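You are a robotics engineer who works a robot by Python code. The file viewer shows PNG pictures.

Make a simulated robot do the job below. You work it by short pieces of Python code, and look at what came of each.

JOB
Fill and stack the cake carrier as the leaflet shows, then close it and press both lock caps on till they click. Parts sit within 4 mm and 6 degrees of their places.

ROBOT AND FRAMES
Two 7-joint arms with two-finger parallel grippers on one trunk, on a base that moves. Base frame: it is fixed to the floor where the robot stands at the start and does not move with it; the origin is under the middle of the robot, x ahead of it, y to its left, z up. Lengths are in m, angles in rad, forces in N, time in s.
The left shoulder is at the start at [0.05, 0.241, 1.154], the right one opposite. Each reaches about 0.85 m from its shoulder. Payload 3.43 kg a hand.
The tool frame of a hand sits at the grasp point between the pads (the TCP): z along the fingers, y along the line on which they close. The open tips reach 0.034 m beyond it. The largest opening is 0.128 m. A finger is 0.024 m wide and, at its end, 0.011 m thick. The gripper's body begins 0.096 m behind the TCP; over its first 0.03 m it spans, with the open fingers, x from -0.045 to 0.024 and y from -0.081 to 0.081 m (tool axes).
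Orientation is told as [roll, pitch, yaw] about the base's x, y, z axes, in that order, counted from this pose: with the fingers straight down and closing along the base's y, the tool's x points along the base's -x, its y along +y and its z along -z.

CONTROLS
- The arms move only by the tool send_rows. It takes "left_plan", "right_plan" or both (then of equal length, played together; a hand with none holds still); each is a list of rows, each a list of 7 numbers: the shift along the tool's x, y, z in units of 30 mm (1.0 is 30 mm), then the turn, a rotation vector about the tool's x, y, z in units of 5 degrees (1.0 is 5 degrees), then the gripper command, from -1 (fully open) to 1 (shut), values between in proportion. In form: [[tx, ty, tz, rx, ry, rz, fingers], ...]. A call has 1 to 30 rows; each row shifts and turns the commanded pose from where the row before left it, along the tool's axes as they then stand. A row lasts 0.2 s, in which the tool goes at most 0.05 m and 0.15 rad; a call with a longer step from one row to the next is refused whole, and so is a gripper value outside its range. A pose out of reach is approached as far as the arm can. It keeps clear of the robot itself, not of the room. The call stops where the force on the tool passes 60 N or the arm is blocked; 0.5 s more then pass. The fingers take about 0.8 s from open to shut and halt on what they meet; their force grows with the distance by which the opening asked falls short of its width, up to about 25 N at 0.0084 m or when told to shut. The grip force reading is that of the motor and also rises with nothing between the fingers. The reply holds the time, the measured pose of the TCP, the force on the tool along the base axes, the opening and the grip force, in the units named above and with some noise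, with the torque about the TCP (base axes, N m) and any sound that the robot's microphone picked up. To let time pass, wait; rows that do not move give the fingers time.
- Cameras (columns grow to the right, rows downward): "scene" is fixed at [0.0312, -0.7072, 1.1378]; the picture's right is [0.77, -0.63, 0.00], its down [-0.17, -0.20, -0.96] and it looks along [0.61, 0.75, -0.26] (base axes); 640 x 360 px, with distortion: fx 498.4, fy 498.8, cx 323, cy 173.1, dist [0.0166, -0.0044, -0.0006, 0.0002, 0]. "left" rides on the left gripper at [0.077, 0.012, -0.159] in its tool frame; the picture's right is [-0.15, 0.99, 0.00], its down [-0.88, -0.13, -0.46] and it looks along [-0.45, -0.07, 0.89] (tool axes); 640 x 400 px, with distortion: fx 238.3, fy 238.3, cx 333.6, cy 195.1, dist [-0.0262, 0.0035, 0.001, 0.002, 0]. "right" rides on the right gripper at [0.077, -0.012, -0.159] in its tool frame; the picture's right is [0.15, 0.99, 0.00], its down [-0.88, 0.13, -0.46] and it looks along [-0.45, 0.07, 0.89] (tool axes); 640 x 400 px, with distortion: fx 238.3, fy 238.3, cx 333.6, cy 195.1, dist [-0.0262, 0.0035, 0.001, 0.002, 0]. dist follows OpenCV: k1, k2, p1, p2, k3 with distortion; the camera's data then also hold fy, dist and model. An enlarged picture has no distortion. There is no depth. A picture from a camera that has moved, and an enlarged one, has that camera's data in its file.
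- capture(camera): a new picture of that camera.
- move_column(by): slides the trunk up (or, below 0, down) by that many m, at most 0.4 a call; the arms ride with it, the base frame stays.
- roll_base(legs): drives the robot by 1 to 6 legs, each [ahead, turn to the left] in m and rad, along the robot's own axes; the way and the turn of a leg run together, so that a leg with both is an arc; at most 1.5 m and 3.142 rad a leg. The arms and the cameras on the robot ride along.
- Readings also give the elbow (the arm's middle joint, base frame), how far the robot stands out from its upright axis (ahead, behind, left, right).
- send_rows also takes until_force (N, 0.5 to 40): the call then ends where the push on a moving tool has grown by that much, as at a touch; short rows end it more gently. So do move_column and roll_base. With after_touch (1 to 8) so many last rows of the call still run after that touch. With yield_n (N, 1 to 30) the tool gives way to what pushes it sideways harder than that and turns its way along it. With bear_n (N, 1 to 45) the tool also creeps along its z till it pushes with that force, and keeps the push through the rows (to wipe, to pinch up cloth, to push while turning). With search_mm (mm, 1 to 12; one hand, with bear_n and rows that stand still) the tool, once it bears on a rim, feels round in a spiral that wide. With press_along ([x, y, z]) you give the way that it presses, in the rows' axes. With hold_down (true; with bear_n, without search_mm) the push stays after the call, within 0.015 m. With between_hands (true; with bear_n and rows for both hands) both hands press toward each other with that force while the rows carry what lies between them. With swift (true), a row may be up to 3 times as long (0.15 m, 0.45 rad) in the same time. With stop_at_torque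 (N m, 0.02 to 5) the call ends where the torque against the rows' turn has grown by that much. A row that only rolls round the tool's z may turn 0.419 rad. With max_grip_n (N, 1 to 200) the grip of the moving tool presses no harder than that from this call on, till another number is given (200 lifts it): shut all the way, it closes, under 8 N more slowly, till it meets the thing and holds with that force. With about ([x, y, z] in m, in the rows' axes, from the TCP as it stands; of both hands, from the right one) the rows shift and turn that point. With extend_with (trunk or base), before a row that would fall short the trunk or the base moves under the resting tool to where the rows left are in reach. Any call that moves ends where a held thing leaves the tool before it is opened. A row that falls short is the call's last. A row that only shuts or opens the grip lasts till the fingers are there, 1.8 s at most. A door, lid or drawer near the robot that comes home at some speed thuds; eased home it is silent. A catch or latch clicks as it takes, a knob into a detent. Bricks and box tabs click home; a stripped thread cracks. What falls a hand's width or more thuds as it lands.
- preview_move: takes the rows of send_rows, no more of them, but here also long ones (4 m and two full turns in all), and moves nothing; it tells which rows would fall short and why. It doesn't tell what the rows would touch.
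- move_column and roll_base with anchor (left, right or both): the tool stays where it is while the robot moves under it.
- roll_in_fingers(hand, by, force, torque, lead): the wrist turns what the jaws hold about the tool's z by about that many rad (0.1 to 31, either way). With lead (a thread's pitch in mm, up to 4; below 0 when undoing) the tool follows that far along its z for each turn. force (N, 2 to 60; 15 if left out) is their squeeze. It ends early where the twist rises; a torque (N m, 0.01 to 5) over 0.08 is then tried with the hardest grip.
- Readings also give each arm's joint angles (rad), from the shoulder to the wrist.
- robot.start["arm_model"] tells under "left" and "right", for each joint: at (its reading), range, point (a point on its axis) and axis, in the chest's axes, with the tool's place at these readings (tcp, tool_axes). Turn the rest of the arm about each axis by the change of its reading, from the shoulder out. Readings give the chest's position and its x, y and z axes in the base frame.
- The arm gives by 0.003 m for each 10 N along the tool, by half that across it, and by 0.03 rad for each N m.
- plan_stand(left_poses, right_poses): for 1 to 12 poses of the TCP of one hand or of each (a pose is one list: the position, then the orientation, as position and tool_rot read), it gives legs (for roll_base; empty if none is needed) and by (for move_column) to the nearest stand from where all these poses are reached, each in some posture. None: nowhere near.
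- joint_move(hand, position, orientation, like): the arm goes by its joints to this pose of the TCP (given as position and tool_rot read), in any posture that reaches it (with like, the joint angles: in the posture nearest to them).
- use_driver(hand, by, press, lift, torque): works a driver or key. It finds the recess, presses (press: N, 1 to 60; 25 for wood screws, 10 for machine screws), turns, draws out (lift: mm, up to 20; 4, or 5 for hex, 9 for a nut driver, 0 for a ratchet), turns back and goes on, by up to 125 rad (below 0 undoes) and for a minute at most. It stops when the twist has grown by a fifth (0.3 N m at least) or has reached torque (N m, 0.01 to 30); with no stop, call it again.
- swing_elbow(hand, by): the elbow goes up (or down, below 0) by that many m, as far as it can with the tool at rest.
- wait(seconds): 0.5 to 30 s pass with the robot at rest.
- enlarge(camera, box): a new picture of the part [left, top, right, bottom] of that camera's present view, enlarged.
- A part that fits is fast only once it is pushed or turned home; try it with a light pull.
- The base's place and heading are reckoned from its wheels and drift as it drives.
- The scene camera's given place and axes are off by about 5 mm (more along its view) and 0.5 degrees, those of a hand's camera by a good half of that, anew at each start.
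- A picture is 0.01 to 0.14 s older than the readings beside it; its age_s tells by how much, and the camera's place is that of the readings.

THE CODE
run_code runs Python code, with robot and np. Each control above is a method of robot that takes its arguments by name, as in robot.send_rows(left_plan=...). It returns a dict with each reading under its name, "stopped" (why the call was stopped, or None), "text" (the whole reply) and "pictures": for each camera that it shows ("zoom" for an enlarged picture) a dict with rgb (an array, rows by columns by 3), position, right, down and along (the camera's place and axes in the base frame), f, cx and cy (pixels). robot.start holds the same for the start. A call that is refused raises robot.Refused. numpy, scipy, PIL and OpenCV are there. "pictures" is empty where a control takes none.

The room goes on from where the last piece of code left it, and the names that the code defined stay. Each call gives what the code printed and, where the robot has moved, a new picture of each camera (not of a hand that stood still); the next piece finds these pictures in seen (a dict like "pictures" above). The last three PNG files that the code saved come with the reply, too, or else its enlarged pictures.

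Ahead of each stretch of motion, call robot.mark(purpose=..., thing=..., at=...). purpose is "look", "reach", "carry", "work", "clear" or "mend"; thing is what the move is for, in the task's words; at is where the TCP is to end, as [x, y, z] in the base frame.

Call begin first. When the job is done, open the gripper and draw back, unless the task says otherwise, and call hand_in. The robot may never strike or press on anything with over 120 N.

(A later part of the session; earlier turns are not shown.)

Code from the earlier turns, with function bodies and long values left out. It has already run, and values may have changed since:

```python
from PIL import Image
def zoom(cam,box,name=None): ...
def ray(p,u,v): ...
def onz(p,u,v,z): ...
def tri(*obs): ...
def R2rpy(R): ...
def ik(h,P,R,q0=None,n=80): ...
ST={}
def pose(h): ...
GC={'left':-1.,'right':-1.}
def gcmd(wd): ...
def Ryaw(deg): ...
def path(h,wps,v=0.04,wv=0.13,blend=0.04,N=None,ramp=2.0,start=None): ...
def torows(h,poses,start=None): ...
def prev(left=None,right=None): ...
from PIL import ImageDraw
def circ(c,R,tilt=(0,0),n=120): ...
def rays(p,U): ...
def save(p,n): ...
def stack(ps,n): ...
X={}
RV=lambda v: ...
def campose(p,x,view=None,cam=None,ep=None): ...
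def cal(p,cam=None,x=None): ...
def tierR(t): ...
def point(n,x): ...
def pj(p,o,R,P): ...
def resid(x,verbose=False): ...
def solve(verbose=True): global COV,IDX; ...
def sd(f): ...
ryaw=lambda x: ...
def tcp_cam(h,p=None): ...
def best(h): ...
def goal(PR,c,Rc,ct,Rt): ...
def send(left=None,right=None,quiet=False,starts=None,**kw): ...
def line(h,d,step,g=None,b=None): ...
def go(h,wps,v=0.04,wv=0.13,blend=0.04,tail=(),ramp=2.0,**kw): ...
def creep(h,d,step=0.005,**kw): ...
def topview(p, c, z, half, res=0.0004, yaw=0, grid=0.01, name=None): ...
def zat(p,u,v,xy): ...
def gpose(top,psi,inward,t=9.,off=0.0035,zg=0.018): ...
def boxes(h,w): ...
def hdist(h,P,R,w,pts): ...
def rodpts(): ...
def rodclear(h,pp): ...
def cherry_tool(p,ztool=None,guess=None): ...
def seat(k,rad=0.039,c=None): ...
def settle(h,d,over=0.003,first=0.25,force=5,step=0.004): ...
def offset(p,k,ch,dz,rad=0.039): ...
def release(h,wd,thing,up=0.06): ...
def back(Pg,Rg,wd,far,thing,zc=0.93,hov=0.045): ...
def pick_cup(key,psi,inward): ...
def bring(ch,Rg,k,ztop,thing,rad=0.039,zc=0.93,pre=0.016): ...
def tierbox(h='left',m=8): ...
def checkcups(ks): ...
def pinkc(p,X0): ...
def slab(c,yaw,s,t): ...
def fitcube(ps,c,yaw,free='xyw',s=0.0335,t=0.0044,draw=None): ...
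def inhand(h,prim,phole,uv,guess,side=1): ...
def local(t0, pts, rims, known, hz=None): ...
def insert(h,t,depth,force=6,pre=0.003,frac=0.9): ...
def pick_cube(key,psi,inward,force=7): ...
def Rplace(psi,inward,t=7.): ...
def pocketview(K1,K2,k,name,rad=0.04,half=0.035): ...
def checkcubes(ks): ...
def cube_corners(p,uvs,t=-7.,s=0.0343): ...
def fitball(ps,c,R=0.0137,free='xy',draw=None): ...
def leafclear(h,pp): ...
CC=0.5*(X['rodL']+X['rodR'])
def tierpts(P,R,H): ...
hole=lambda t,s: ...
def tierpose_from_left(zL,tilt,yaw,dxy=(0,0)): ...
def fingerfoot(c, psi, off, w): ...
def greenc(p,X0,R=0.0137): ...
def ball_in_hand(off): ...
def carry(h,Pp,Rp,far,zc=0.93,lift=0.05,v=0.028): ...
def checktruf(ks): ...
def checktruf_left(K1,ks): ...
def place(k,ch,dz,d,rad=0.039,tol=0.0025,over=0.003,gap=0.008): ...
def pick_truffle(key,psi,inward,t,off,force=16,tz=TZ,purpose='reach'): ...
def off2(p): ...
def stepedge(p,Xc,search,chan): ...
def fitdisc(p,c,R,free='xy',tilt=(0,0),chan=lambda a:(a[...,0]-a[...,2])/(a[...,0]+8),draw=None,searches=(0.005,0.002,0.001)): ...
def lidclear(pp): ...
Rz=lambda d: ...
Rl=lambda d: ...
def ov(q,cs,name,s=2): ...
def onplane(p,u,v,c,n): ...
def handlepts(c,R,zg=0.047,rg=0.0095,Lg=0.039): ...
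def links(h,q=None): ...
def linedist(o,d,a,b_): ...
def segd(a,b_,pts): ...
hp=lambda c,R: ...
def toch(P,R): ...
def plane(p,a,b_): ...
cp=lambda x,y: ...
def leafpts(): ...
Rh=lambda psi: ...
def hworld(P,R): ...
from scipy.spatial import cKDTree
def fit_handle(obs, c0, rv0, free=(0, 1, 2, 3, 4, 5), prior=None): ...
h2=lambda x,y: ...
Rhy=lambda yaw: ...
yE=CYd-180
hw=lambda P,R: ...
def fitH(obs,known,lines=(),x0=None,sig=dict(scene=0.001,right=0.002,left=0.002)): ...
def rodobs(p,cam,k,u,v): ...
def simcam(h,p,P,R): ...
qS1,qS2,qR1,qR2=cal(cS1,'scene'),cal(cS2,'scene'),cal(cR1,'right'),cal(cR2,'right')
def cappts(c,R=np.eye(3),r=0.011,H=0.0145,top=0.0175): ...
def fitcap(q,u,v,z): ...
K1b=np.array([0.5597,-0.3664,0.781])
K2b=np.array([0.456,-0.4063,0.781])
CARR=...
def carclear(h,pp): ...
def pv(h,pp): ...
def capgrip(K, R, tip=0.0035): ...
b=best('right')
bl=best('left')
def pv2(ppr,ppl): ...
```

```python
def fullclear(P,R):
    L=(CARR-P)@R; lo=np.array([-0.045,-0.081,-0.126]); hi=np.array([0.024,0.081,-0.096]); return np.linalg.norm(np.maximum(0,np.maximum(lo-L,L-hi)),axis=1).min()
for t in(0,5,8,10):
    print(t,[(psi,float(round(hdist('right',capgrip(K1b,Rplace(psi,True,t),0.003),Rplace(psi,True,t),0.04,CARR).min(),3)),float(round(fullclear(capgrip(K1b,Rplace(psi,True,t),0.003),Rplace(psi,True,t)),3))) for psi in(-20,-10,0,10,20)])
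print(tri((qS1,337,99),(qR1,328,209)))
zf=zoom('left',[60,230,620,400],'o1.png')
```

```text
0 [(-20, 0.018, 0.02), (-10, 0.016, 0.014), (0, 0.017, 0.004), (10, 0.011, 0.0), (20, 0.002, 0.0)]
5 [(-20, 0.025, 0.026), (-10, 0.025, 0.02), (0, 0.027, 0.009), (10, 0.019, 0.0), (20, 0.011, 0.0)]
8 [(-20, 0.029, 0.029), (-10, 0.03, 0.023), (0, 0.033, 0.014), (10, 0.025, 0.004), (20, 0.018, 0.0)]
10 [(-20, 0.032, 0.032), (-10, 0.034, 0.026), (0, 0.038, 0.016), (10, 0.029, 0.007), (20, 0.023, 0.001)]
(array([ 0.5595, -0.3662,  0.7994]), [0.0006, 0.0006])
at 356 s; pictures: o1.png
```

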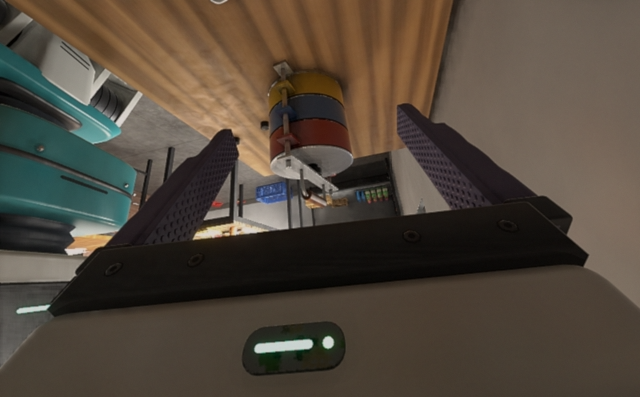

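```python
print(CC,K1b,CARR.shape,CARR.min(0),CARR.max(0)); print(np.round(Rplace(-20,True,0),3),capgrip(K1b,Rplace(-20,True,0),0.003))
im=Image.new('RGB',(800,800),'white'); d=ImageDraw.Draw(im); T=lambda p:(400-(p[1]+0.3)*2000,400-(p[0]-0.62)*2000)
for p in CARR: u=T(p); d.ellipse([u[0]-1,u[1]-1,u[0]+1,u[1]+1],fill='black')
for psi,col in((-20,'red'),(20,'blue')):
    R=Rplace(psi,True,0); P=capgrip(K1b,R,0.003); d.polygon([T(P+R@np.array([x_,y_,-0.1])) for x_,y_ in((-0.045,-0.081),(-0.045,0.081),(0.024,0.081),(0.024,-0.081))],outline=col)
im.save('o1.png')
```

```text
[ 0.6859 -0.294   0.9822] [ 0.5597 -0.3664  0.781 ] (1672, 3) [ 0.6074 -0.4047  0.785 ] [ 0.7644 -0.1833  1.019 ]
[[-0.783 -0.623 -0.004]
 [-0.623  0.783 -0.001]
 [ 0.004  0.001 -1.   ]] [ 0.5598 -0.3664  0.8177]
at 356 s; pictures: o1.png
```

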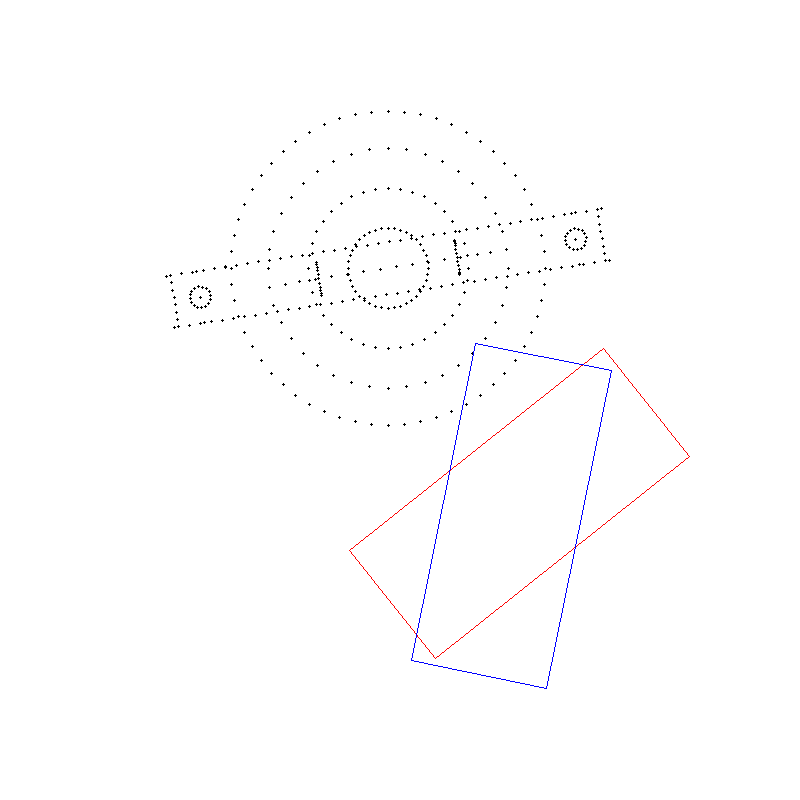

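```python
R0=np.diag([-1.,1,-1])
import types,dis
used={}
for n,f in list(globals().items()):
    if isinstance(f,types.FunctionType):
        def names(co):
            s={i.argval for i in dis.get_instructions(co) if i.opname=='LOAD_GLOBAL'}
            for k in co.co_consts:
                if isinstance(k,types.CodeType): s|=names(k)
            return s
        for g_ in names(f.__code__):
            if g_ in globals() and not callable(globals()[g_]) and not isinstance(globals()[g_],types.ModuleType): used.setdefault(g_,[]).append(n)
print({k:v[:4] for k,v in used.items()})
print(np.degrees(R2rpy(tcp_cam('right')[1])),np.degrees(ST['right_tool_rot']),np.round(pose('right')[1]-tcp_cam('right')[1],3))
for t in(0,5,8):
    print(t,[(psi,float(round(hdist('right',capgrip(K1b,Rplace(psi,True,t),0.003),Rplace(psi,True,t),0.04,CARR).min(),3)),float(round(fullclear(capgrip(K1b,Rplace(psi,True,t),0.003),Rplace(psi,True,t)),3))) for psi in(0,10,20,30,40)])
b=best('right')
for nm,K,rod,psi,psi2 in(('cap1',K1b,'rodL',25,25),('cap1',K1b,'rodL',25,0),('cap1',K1b,'rodL',25,-40),('cap2',K2b,'rodR',-40,-40),('cap2',K2b,'rodR',0,0)):
    R=Ryaw(psi); P=capgrip(K,R); Rr=Ryaw(psi2); Pr=X[rod]+[0,0,0.008]+Rr@R.T@(P-K)
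    mid=np.array([0.58,-0.36 if rod=='rodR' else -0.3,0.99]); o=[0.01 if nm=='cap2' else 0,0,0.03]
    pp=path('right',[((0.54,-0.40,0.92),R),(P+o,R),(P,R),(P+o,R),(mid,R),(Pr+[0,0,0.005],Rr),(Pr,Rr)],v=0.04,start=b,blend=0.001,N=28,ramp=0.5)+[(Pr-[0,0,0.024],Rr,GC['right'])]
    print(nm,rod,psi,psi2,pv('right',pp))
```

```text
{'robot': ['zoom', 'send', 'prev', 'mounts'], 'R0': ['rpy2R', 'R2rpy'], 'AM': ['fk', 'ik'], 'ST': ['upd', 'pose', 'links', 'toch'], 'GC': ['path', 'send', 'hold', 'line'], 'VIEW': ['tag', 'campose', 'solve'], 'ED': ['addrim', 'resid'], 'PRI': ['par', 'resid'], 'X': ['par', 'cal', 'solve', 'sd'], 'PT': ['resid', 'solve'], 'MR': ['resid', 'tcp_cam'], 'FING': ['resid'], 'EXTRA': ['resid'], 'NOM': ['resid', 'tcp_cam'], 'IDX': ['solve', 'sd'], 'COV': ['sd'], 'TC': ['seat', 'offset', 'tierbox', 'checkcups'], 'CY': ['seat', 'carry', 'back'], 'HB': ['pick_cup', 'pick_cube', 'pick_truffle', 'ball_in_hand'], 'LIP': ['pick_cup'], 'RB': ['checkcups', 'checkcubes', 'checktruf'], 'QT': ['pick_cube'], 'QZ': ['pick_cube'], 'Q': ['pick_cube'], 'CYd': ['pocketview', 'checkcubes'], 'LP': ['leafpts'], 'TL': ['Rh'], 'ZG': ['pick_truffle', 'ball_in_hand'], 'TR': ['ball_in_hand'], 'TZ': ['ball_in_hand'], 'chs': ['off2'], 'AIM': ['off2'], 'RL0': ['Rl'], 'cl': ['lidclear'], 'RH': ['hworld'], 'ch': ['hworld', 'hw'], 'hyaw': ['hworld'], 'Rht': ['Rhy', 'hw'], 'yE': ['fitH'], 'CC': ['fitH'], 'CARR': ['carclear', 'fullclear']}
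[ -0.0285  -0.1043 -50.1442] [  0.1146  -0.1719 -50.2484] [[ 0.001  0.001  0.003]
 [ 0.001 -0.001  0.001]
 [-0.001  0.002  0.   ]]
0 [(0, 0.018, 0.003), (10, 0.017, 0.013), (20, 0.018, 0.02), (30, 0.02, 0.022), (40, 0.018, 0.02)]
5 [(0, 0.027, 0.014), (10, 0.028, 0.025), (20, 0.029, 0.031), (30, 0.031, 0.033), (40, 0.029, 0.031)]
8 [(0, 0.033, 0.02), (10, 0.034, 0.031), (20, 0.036, 0.038), (30, 0.038, 0.04), (40, 0.036, 0.037)]
cap1 rodL 25 25 every row is in reach
cap1 rodL 25 0 every row is in reach
cap1 rodL 25 -40 every row is in reach
cap2 rodR -40 -40 every row is in reach
cap2 rodR 0 0 every row is in reach
at 356 s; pictures: scene
```

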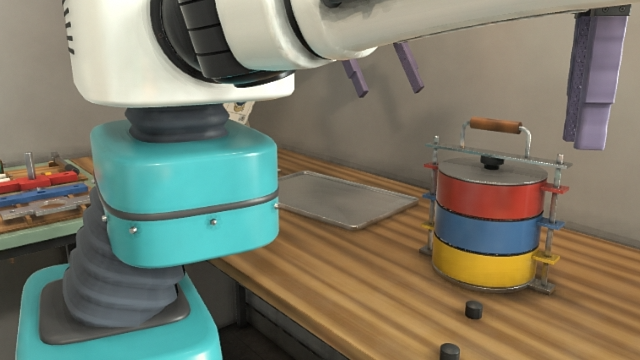

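```python
b=best('right'); R1=Ryaw(25); gK=gcmd(0.04); P1=capgrip(K1b,R1,0.003)
wps=[((0.535,-0.405,0.93),Ryaw(12),gK),(P1+[-0.004,-0.002,0.026],R1,gK)]
ppK=path('right',wps,v=0.035,wv=0.13,blend=0.04,start=b); print(len(ppK),carclear('right',ppK),[float(round(fullclear(p,R),3)) for p,R,g in ppK])
rp=prev(right=ppK)
if 'every row' in rp['text']:
    robot.mark(purpose='reach',thing='lock cap',at=list(map(float,P1)))
    r=send(right=ppK,starts={'right':b})
    KB=[250,110,390,230]; zr=zoom('right',KB); qr=cal(zr,'right'); cappts=lambda c,R=np.eye(3): np.vstack([circ((0,0,0),0.011,n=36),circ((0,0,0.0152),0.011,n=36),circ((0,0,0.018),0.0059,n=18)])@R.T+c
    ov(qr,[(cappts(K1b),(0,255,0))],'o1.png'); zs=zoom('scene',[420,262,530,324],'o2.png')
```

```text
13 [0.163, 0.154, 0.138, 0.124, 0.111, 0.102, 0.096, 0.089, 0.084, 0.075, 0.044, 0.027, 0.024] [0.198, 0.185, 0.164, 0.146, 0.131, 0.119, 0.113, 0.111, 0.093, 0.07, 0.044, 0.029, 0.026]
13 rows: every row is in reach
t 359.0 stopped: None
  right [0.5562, -0.3692, 0.8459] [ 0.17  0.11 25.04] F [-0.1, 0.5, -0.3] M [0.01, 0.0, 0.0] w 0.0397 0.0 q [1.374, 0.908, -1.618, 2.149, -1.782, 1.47, -2.513]
   ["right joints allow a turn about the tool's z of: [5.585, -0.524]"]
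at 359 s; pictures: scene, right, o1.png, o2.png
```

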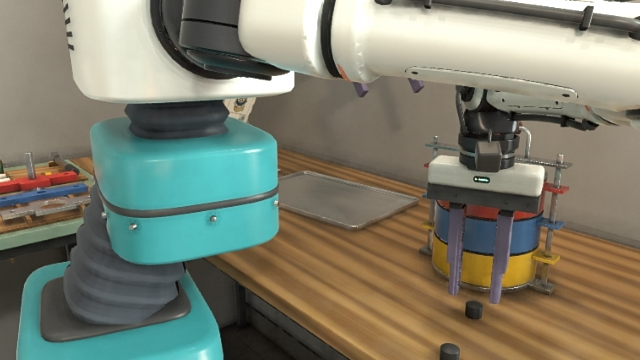

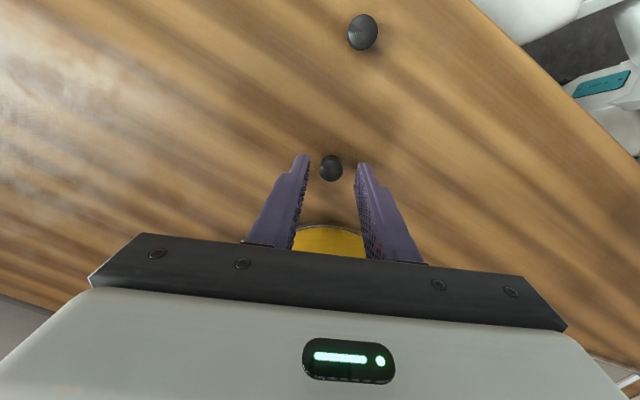

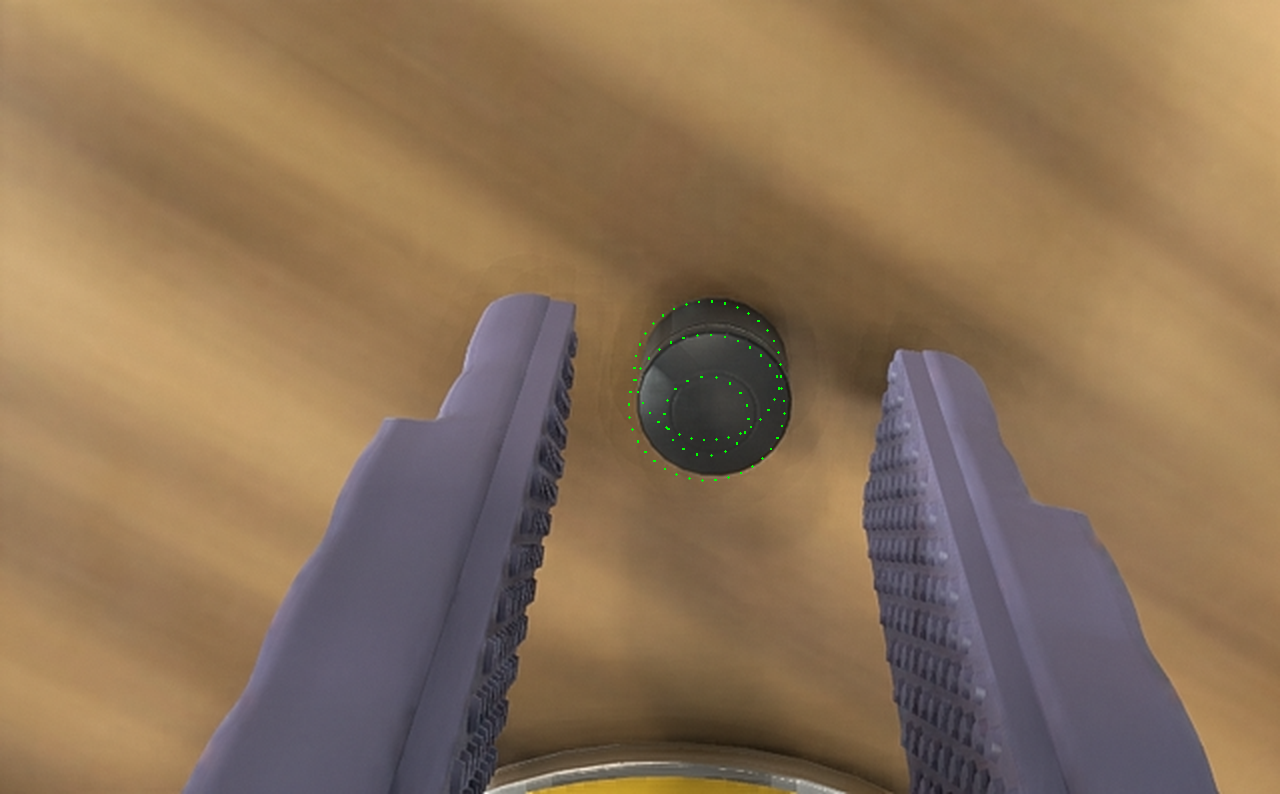

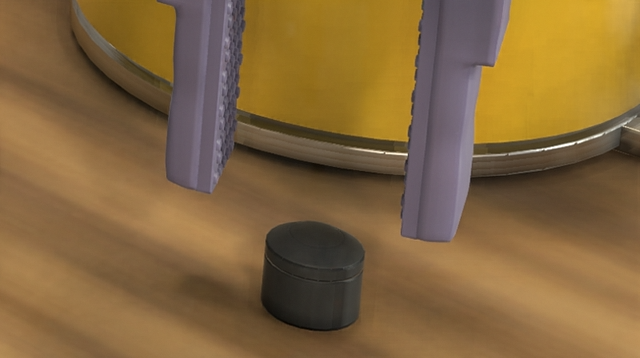

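```python
Pc,Rc=tcp_cam('right',zr); b=best('right'); qs=cal(zs,'scene')
k=onz(qr,*h2(714,404),0.781+0.0152); print('cap by hand cam',k,'tcp cam',Pc,'reading',pose('right')[0],'rel',Rc.T@(k-Pc))
def tipspts(P,R,w): return np.array([P+R@np.array([sx*0.012,sy*w_,0.0337]) for sx in np.linspace(-1,1,7) for sy in(-1,1) for w_ in(w/2,w/2+0.011)])
ov(qs,[(tipspts(Pc,Rc,0.0397),(255,0,0)),(cappts(K1b),(0,255,0))],'o1.png')
```

```text
cap by hand cam [ 0.5585 -0.366   0.7962] tcp cam [ 0.5534 -0.3673  0.8454] reading [ 0.5562 -0.3692  0.8459] rel [-0.0054 -0.001   0.0491]
at 359 s; pictures: o1.png
```

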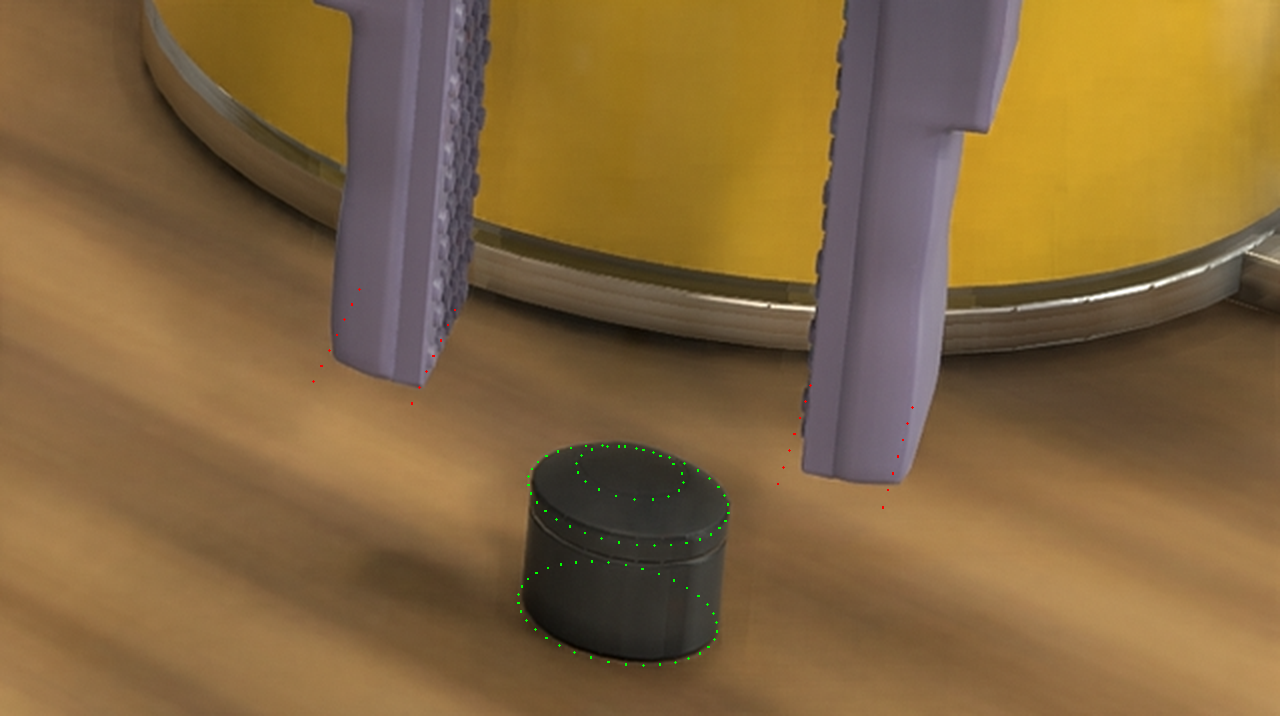

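```python
b=best('right'); d=b[1]@np.array([-0.005,-0.001,0]); d[2]=-0.0277
r=send(right=path('right',[(b[0]+[d[0],d[1],-0.012],R1,gcmd(0.036)),(b[0]+d,R1,gcmd(0.032))],v=0.012,blend=0.008,start=b,ramp=1.5),starts={'right':b})
zr=zoom('right',KB); qr=cal(zr,'right'); zs=zoom('scene',[440,285,510,324]); qs=cal(zs,'scene'); Pc,Rc=tcp_cam('right',zr)
ov(qr,[(cappts(K1b),(0,255,0)),(tipspts(Pc,Rc,0.032),(255,0,0))],'o1.png'); save(zs,'o2.png')
```

```text
t 360.1 stopped: None
  right [0.5609, -0.3686, 0.8157] [-0.11  0.   25.04] F [0.7, 1.2, -0.1] M [-0.01, 0.05, 0.01] w 0.0329 0.1 q [1.318, 0.887, -1.651, 2.103, -1.855, 1.419, -2.522]
   ["right joints allow a turn about the tool's z of: [5.585, -0.524]"]
at 360 s; pictures: scene, right, o1.png, o2.png
```

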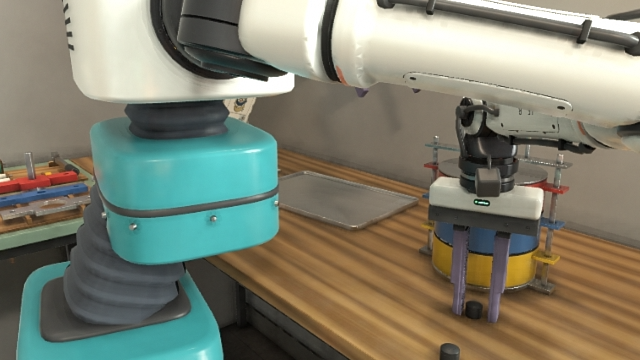

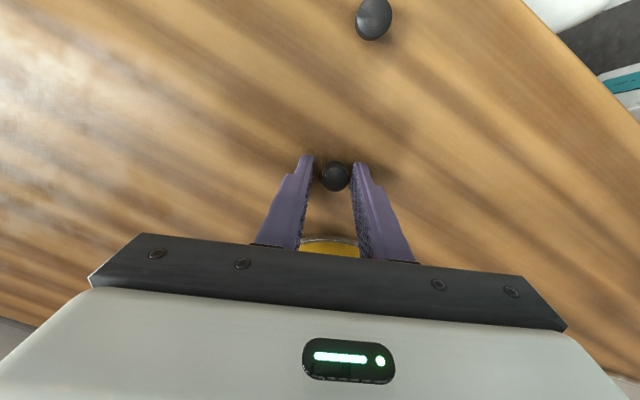

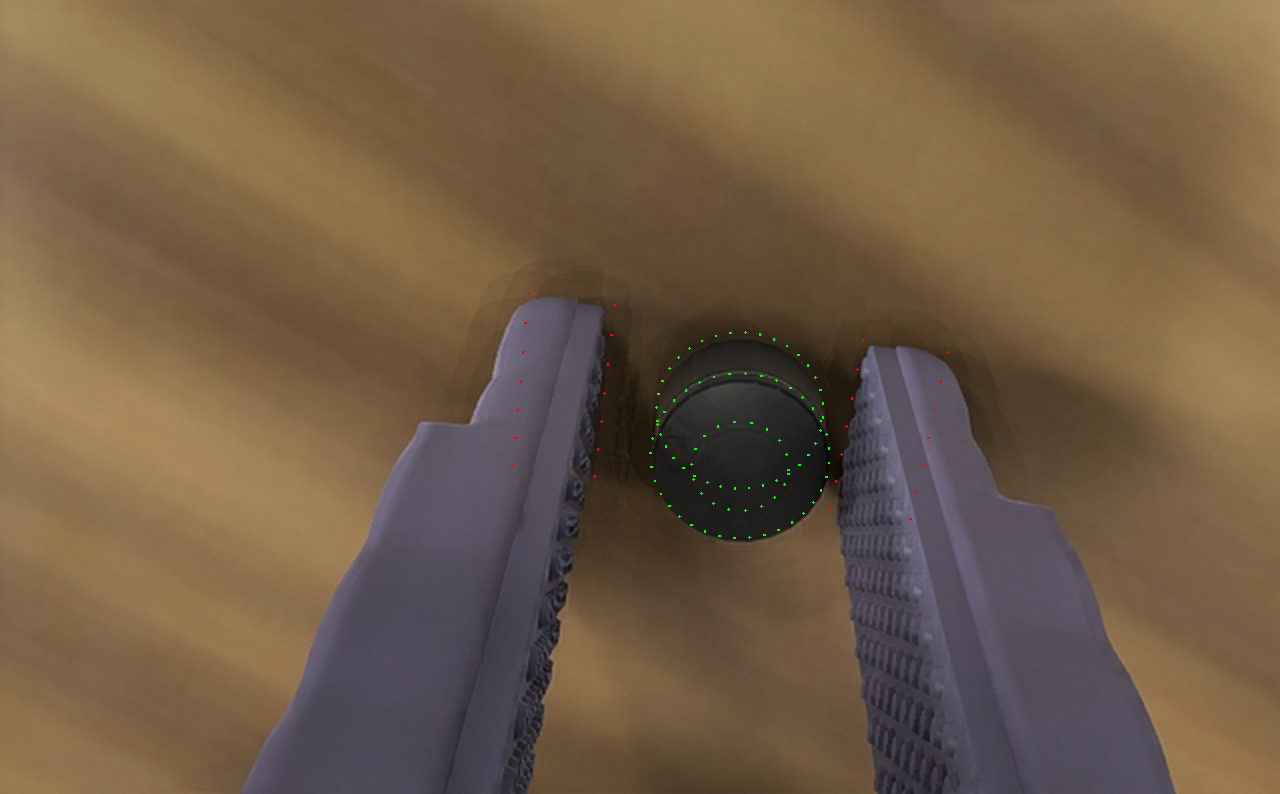

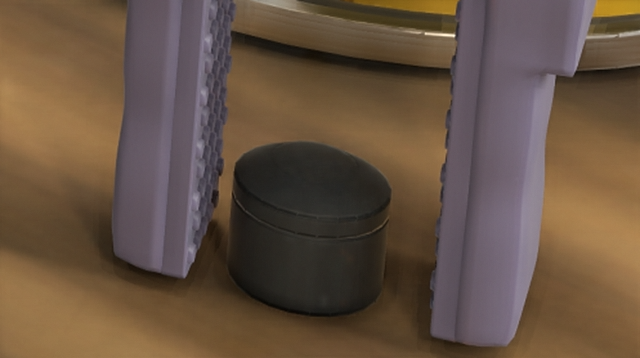

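```python
k=onz(qr,*h2(741,461),0.781+0.0152); rel=Rc.T@(k-Pc); print(rel)
b=best('right'); d=b[1]@np.array([rel[0]*0.6,rel[1]*0.85,0]); d[2]=0.0015
r=send(right=[(b[0]+d,R1,gcmd(0.030)),(b[0]+d,R1,1.0)],starts={'right':b},max_grip_n=200)
zr=zoom('right',KB,'o1.png'); zs=zoom('scene',[440,285,510,324],'o2.png'); KG=zr
```

```text
[-0.0009  0.002   0.0198]
t 361.0 stopped: None
  right [0.5605, -0.3681, 0.8173] [-0.23 -0.11 25.04] F [0.1, -0.4, 0.5] M [-0.02, -0.01, 0.01] w 0.0207 25.3 q [1.319, 0.885, -1.649, 2.108, -1.854, 1.422, -2.515]
   ["right joints allow a turn about the tool's z of: [5.585, -0.524]"]
at 361 s; pictures: scene, right, o1.png, o2.png
```

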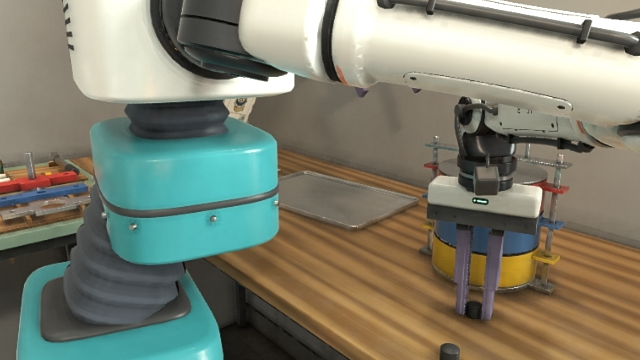

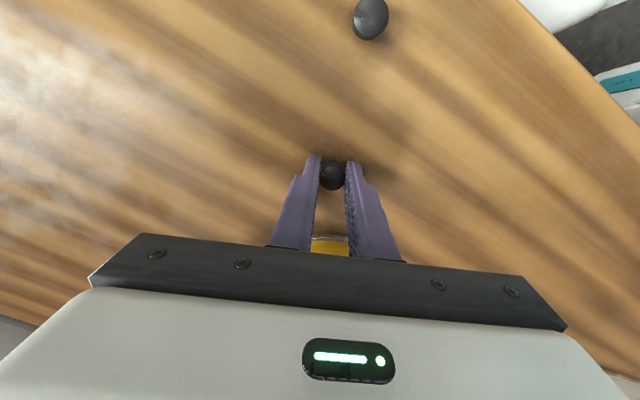

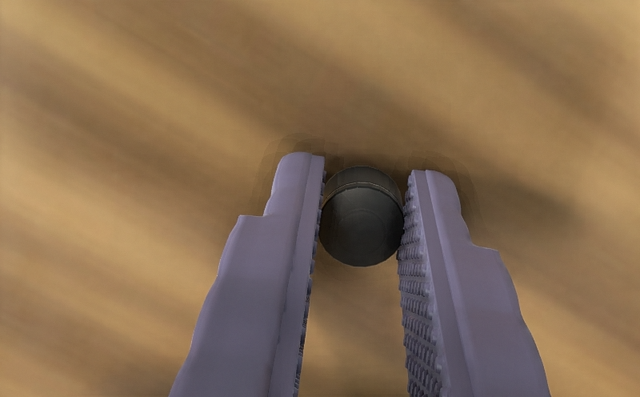

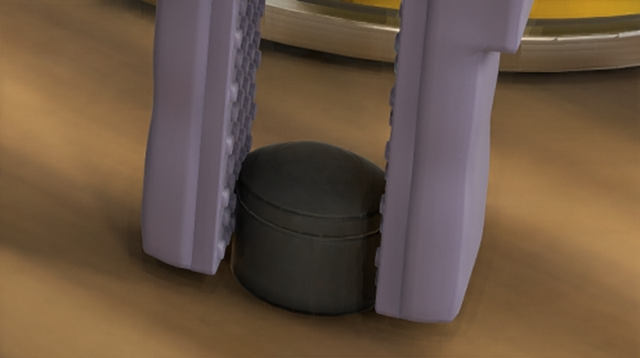

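```python
ck=np.array([-0.0003,0,0.037]); b=best('right'); R2=Ryaw(15)
Ph=X['rodL']+[0,0,0.007]-R2@ck
wc=[(b[0]+[-0.004,0,0.05],R1),((0.56,-0.31,0.98),Ryaw(22)),((0.61,-0.21,1.04),Ryaw(17)),(Ph+[0,0,0.008],R2),(Ph,R2)]
ppc=path('right',wc,v=0.032,blend=0.03,start=b,ramp=2.5); print(len(ppc),carclear('right',ppc),[float(round(fullclear(p,R),3)) for p,R,g in ppc])
print('cap-carrier',[float(round(cKDTree(CARR).query(cappts(p+R@ck))[0].min(),3)) for p,R,g in ppc])
rp=prev(right=ppc)
if 'every row' in rp['text']:
    robot.mark(purpose='carry',thing='lock cap',at=list(map(float,Ph-[0,0,0.019])))
    r=send(right=ppc,starts={'right':b})
    zr=zoom('right',KB); stack([KG,zr],'o1.png'); sA=zoom('scene',[412,118,462,158],'o2.png'); zl=zoom('left',[280,185,335,230],'o3.png')
```

```text
14 [0.02, 0.022, 0.032, 0.05, 0.043, 0.037, 0.027, 0.023, 0.034, 0.048, 0.04, 0.023, 0.019, 0.015] [0.022, 0.024, 0.032, 0.054, 0.073, 0.077, 0.084, 0.088, 0.096, 0.106, 0.114, 0.113, 0.109, 0.103]
cap-carrier [0.057, 0.058, 0.057, 0.051, 0.045, 0.04, 0.032, 0.027, 0.034, 0.048, 0.04, 0.019, 0.016, 0.013]
14 rows: every row is in reach
t 364.2 stopped: None
  right [0.6714, -0.2004, 1.0267] [ 0.06 -0.4  14.84] F [-0.8, 0.3, 0.7] M [0.05, -0.02, -0.01] w 0.0207 25.4 q [1.73, 0.225, -1.429, 1.525, -1.424, 1.749, -2.265]
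   ["right joints allow a turn about the tool's z of: [5.76, -0.698]"]
o1.png [397, 397]
at 364 s; pictures: scene, right, o1.png, o2.png, o3.png
```

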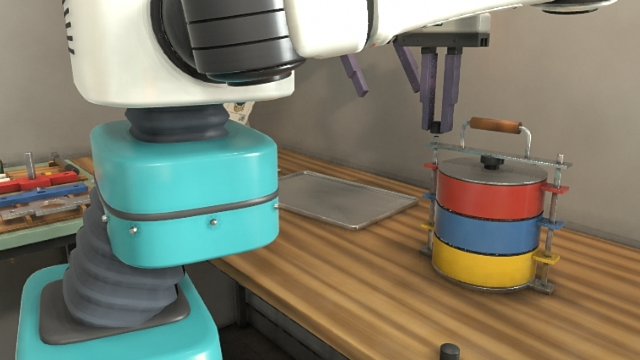

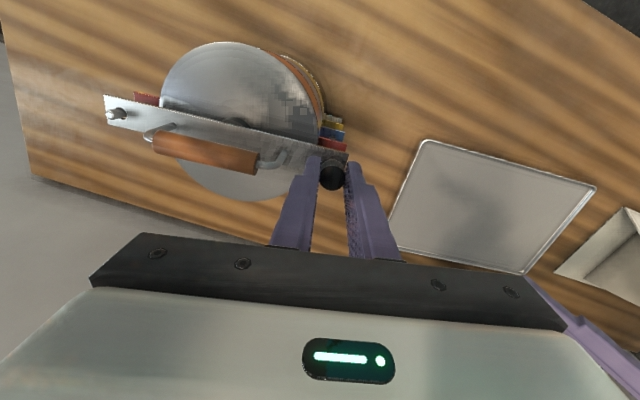

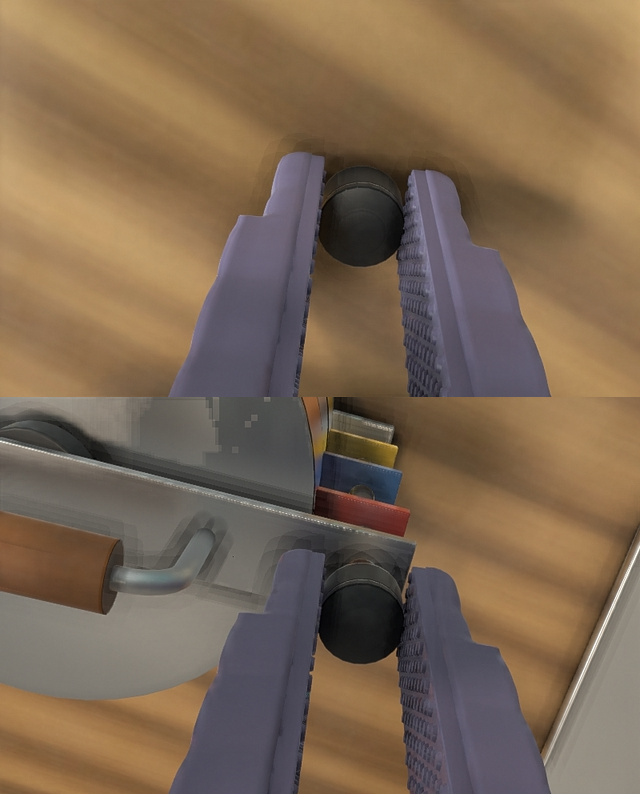

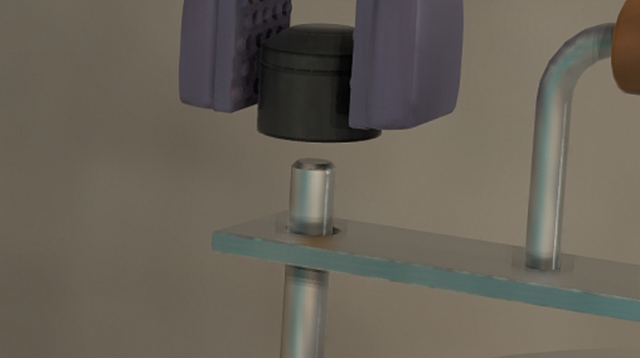

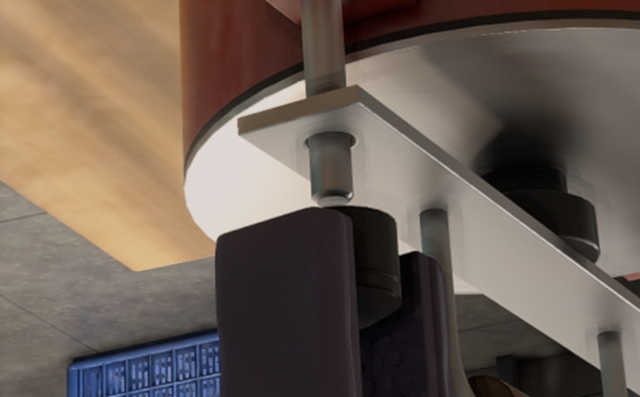

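```python
def sideoff(q,rod,uv_rod,edges):
    # signed offset of the cap's axis from the rod's axis across this camera's view; edges: (u,v,sign) silhouette points of the cap (sign: +1 right edge, -1 left)
    def sd_(u,v):
        o,d=ray(q,u,v); n=np.cross(d,[0,0,1.]); n/=np.linalg.norm(n); n*=np.sign(n@q['right']); return (o-rod)@n,n
    r0,n=sd_(*uv_rod); return n[:2],np.mean([sd_(u,v)[0]-s*0.011 for u,v,s in edges])-r0
n1,a1=sideoff(cal(sA,'scene'),X['rodL'],(312.5,175),[(258,128,-1),(381,133,1)])
n2,a2=sideoff(cal(zl,'left'),X['rodL'],(331.5,185),[(400,270,1)])
off=np.linalg.solve(np.array([n1,n2]),[a1,a2]); print(n1,a1,n2,a2,off)
zr2=zoom('right',[305,130,365,200]); qr=cal(zr2,'right'); Pc,Rc=tcp_cam('right',zr2)
ov(qr,[(cappts(Pc+Rc@ck,Rc@R1.T),(0,255,0)),(hp(np.r_[CC[:2],0.970],Rz(yE)),(255,0,0))],'o1.png'); print(Pc+Rc@ck-X['rodL'])
```

```text
[ 0.6178 -0.7863] 0.0007131305825472545 [ 0.9495 -0.3139] 0.0007198186712800446 [ 0.0006 -0.0004]
[-0.0005  0.0002  0.0061]
at 364 s; pictures: o1.png
```

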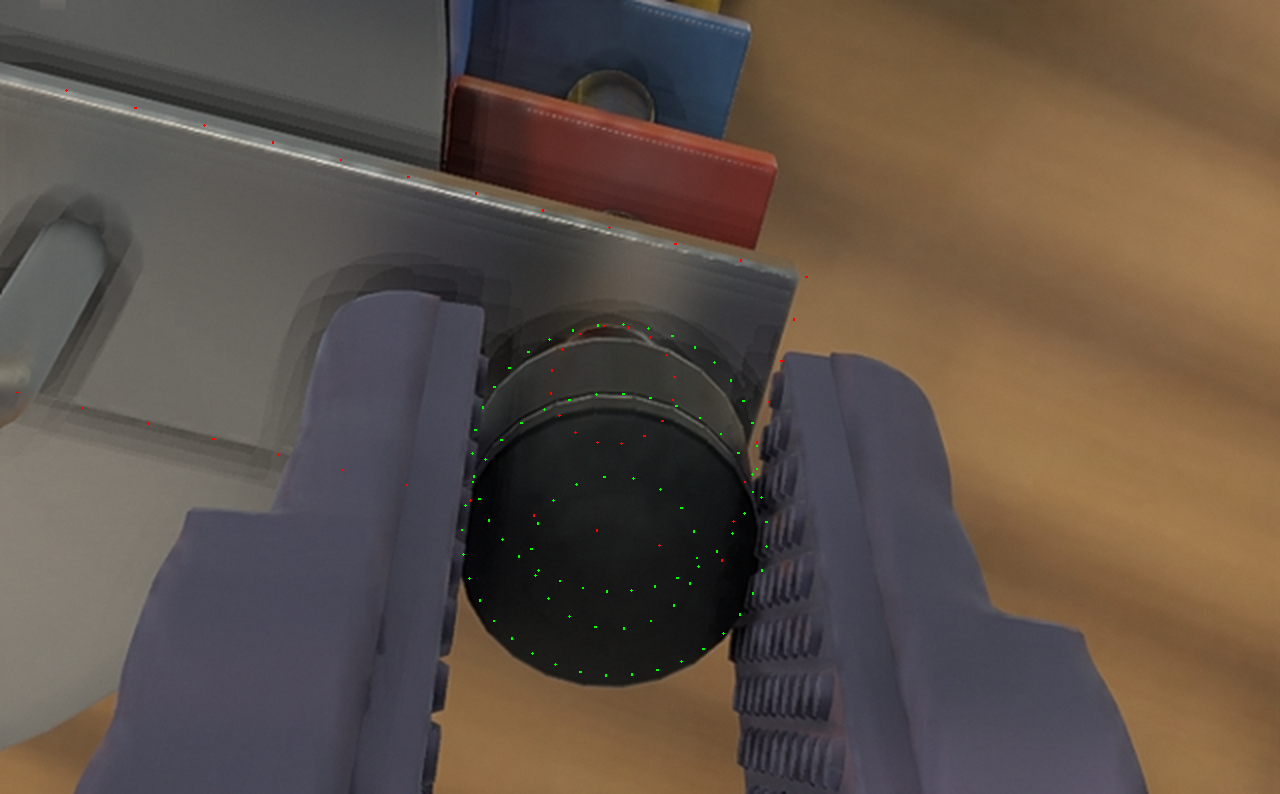

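```python
bk0=best('right')
r=settle('right',[-0.0005,0.0003,-0.018],over=0.001,first=0.15,force=5,step=0.003)
sA=zoom('scene',[412,118,462,158],'o2.png'); zl=zoom('left',[280,185,335,230],'o3.png'); print(r['text'])
```

```text
t 366.5 stopped: stopped in row 7 (right hand): the force on the tool changed by as much as was asked; the commanded pose now lies on the row's line, as far along as the tool got
  right [0.6706, -0.2005, 1.0102] [ 0.06 -0.4  14.84] F [-0.6, -0.5, 1.2] M [-0.04, 0.01, -0.05] w 0.0207 24.6 q [1.703, 0.23, -1.447, 1.543, -1.447, 1.724, -2.258]
   ["right joints allow a turn about the tool's z of: [5.76, -0.698]", "stopped in row 7 (right hand): the force on the tool changed by as much as was asked; the commanded pose now lies on the row's line, as far along as the tool got"]
moved [-0.0012  0.0002 -0.0158] asked [-0.0005  0.0003 -0.018 ]
time: 366.5
left_position: [0.7544, -0.0038, 1.0601]
left_tool_rot: [0.008, -0.665, -1.709]
left_wrist_force: [-0.5, 0.1, -0.6]
left_moment: [0.0, 0.02, -0.01]
left_grip_width: 0.126
left_gripper_force: 0.1
left_joint angles: [1.592, 1.007, -1.311, 1.604, 2.107, -1.419, -0.883]
left_elbow: [0.555, 0.3337, 1.1619]
right_position: [0.6706, -0.2005, 1.0102]
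right_tool_rot: [0.001, -0.007, 0.259]
right_wrist_force: [-0.6, -0.5, 1.2]
right_moment: [-0.04, 0.01, -0.05]
right_grip_width: 0.0207
right_gripper_force: 24.6
right_joint angles: [1.703, 0.23, -1.447, 1.543, -1.447, 1.724, -2.258]
right_elbow: [0.5242, -0.4631, 1.1961]
right joints allow a turn about the tool's z of: [5.76, -0.698]
trunk travel left (down, up): [-0.326, 0.075]
robot x, y, heading: [0.2375, -0.1096, -0.189]
stands out: [0.57, 0.28, 0.559, 0.351]
chest position: [0.2362, -0.1083, 1.1538]
chest axes: [[0.9821, -0.1885, 0.0001], [0.1885, 0.9821, 0.0001], [-0.0001, -0.0001, 1.0]]
stopped in row 7 (right hand): the force on the tool changed by as much as was asked; the commanded pose now lies on the row's line, as far along as the tool got
at 367 s; pictures: scene, right, o2.png, o3.png
```

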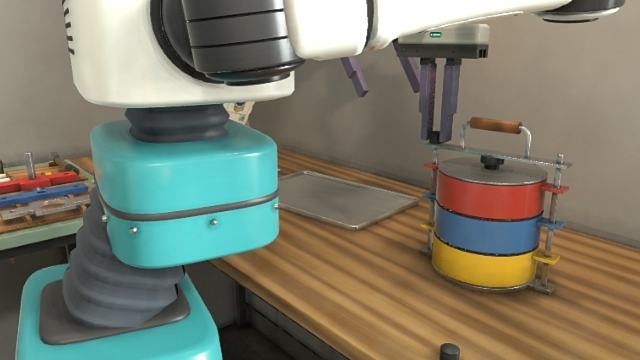

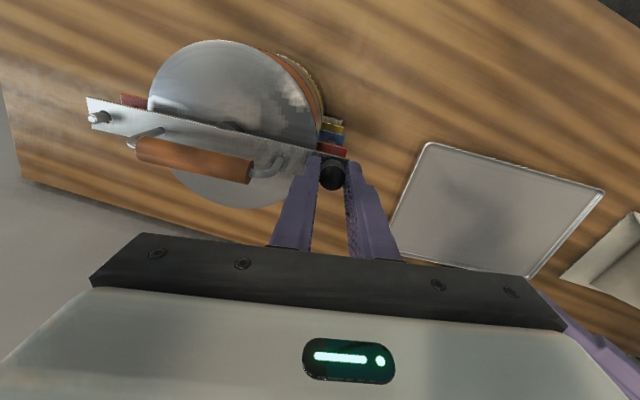

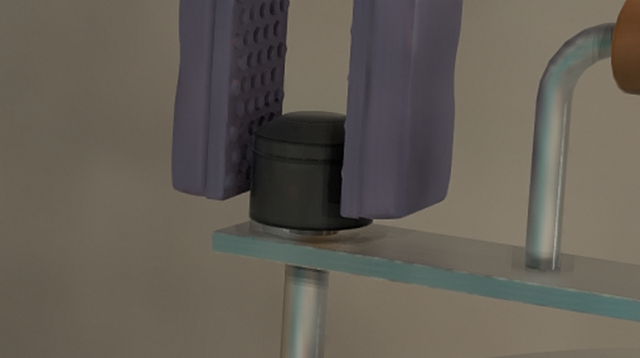

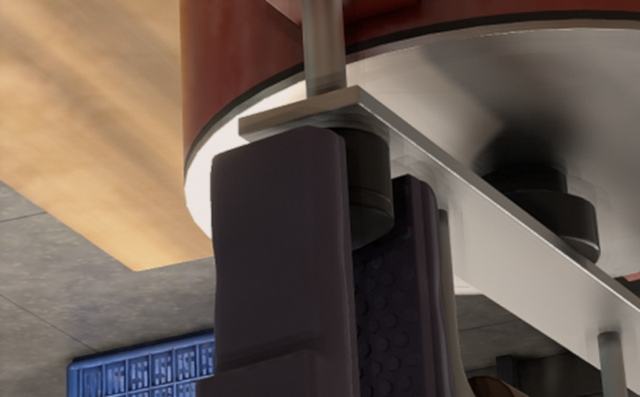

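```python
b=best('right'); robot.mark(purpose='work',thing='lock cap',at=list(map(float,b[0]-[0,0,0.002])))
ST.pop('heard',None)
r=creep('right',[0.0002,0,-0.009],step=0.0015,until_force=20); print('moved',best('right')[0]-b[0],r.get('heard'))
sA=zoom('scene',[412,118,462,158],'o2.png'); zl=zoom('left',[280,185,335,230],'o3.png')
```

```text
t 368.2 stopped: None
  right [0.6697, -0.2011, 1.009] [ 0.11 -0.4  14.84] F [-4.1, -1.5, 13.9] M [-0.02, 0.05, -0.01] w 0.0209 25.0 q [1.698, 0.232, -1.449, 1.545, -1.454, 1.721, -2.26]
   ["right joints allow a turn about the tool's z of: [5.76, -0.698]", 'heard: snap']
moved [-0.0003 -0.0008 -0.0013] snap
at 368 s; pictures: scene, o2.png, o3.png
```

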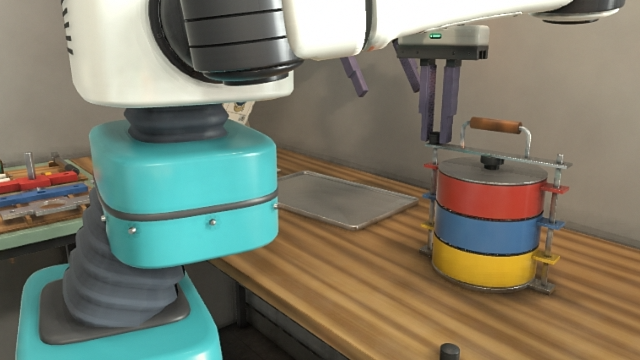

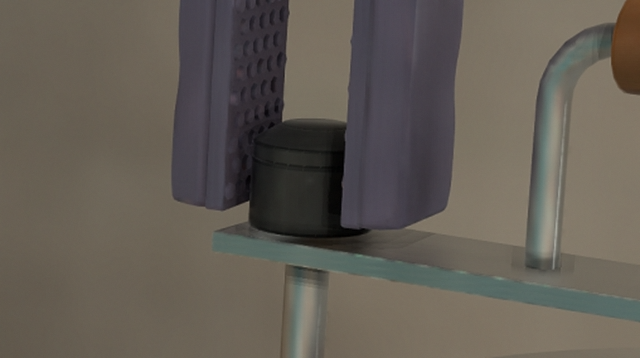

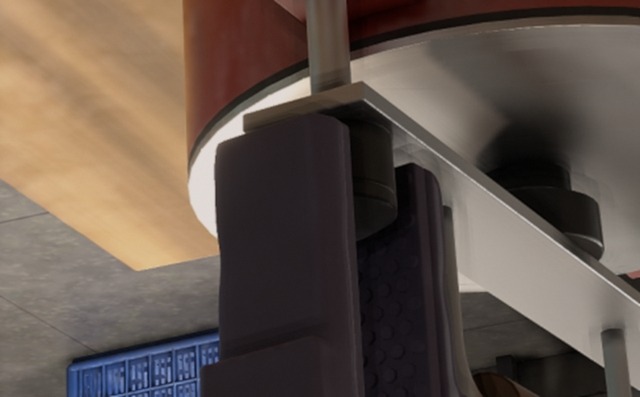

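```python
b=best('right'); robot.mark(purpose='work',thing='lock cap',at=list(map(float,b[0]+[0,0,0.001])))
r=creep('right',[0.0003,0.0002,0.012],step=0.001,until_force=17); print('moved',best('right')[0]-b[0],r.get('heard'))
sA=zoom('scene',[412,118,462,158],'o2.png'); zs=zoom('scene',[400,225,590,320],'o3.png')
```

```text
t 371.1 stopped: None
  right [0.6708, -0.2004, 1.0098] [ 0.11  0.06 14.73] F [-0.7, -1.0, -9.6] M [0.03, 0.07, -0.03] w 0.0206 24.6 q [1.7, 0.227, -1.447, 1.536, -1.449, 1.724, -2.26]
   ["right joints allow a turn about the tool's z of: [5.76, -0.698]"]
moved [0.001  0.0011 0.0004] None
at 371 s; pictures: scene, o2.png, o3.png
```

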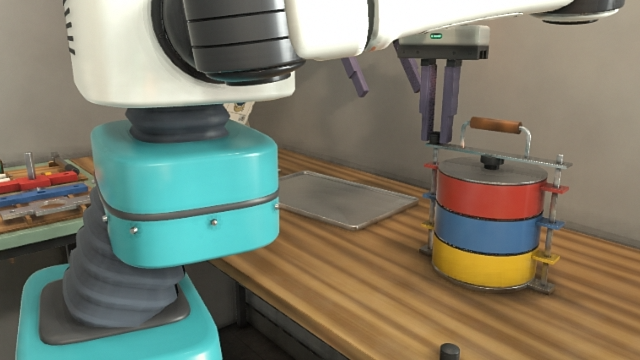

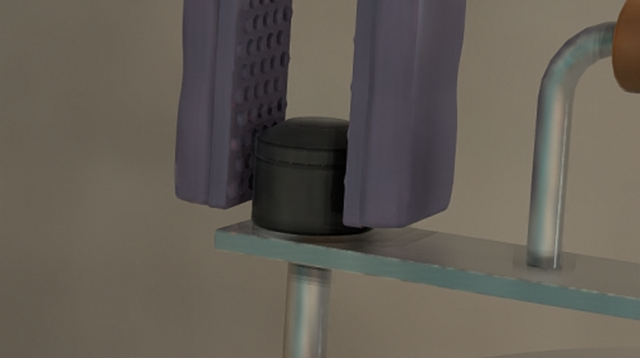

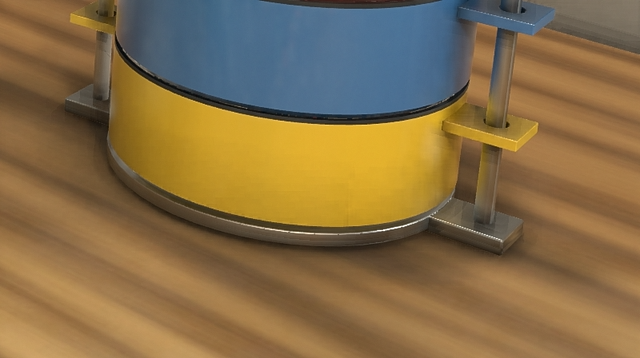

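```python
b=best('right'); gK=gcmd(0.04)
for psi in(15,5):
    R3=Ryaw(psi); P3=capgrip(K2b,R3,0.0035); Ph2=X['rodR']+[0,0,0.007]-R3@ck
    s0_=(b[0]+[0,0,0.03],b[1]); GC_old=GC['right']; GC['right']=gcmd(0.034)
    wps=[((0.60,-0.225,1.04),R3,gK),((0.52,-0.34,0.94),R3,gK),((0.475,-0.40,0.865),R3,gK),(P3+[0.004,0,0.024],R3,gK)]
    ppK=path('right',wps,v=0.035,blend=0.04,start=s0_); GC['right']=GC_old
    wc=[(P3+[0.012,0,0.035],R3),((0.56,-0.43,0.96),R3),((0.64,-0.40,1.04),R3),(Ph2+[0,0,0.008],R3),(Ph2,R3)]
    ppc=path('right',wc,v=0.032,blend=0.03,start=(P3,R3),ramp=2.5)
    print(len(ppK),carclear('right',ppK),len(ppc),carclear('right',ppc))
    print(pv('right',[(s0_[0],s0_[1],gK)]+ppK+[(P3,R3,gK)]+ppc[:4]+ppc[5::2]+[(Ph2-[0,0,0.027],R3,gK)]))
```

```text
13 [0.014, 0.021, 0.045, 0.042, 0.028, 0.037, 0.058, 0.08, 0.095, 0.095, 0.106, 0.119, 0.124] 14 [0.126, 0.12, 0.109, 0.102, 0.103, 0.095, 0.083, 0.064, 0.05, 0.051, 0.04, 0.023, 0.019, 0.015]
every row is in reach
13 [0.014, 0.023, 0.049, 0.042, 0.032, 0.042, 0.06, 0.077, 0.093, 0.094, 0.105, 0.119, 0.124] 14 [0.125, 0.119, 0.108, 0.102, 0.101, 0.092, 0.08, 0.062, 0.049, 0.05, 0.04, 0.023, 0.019, 0.015]
every row is in reach
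at 371 s; pictures: scene
```

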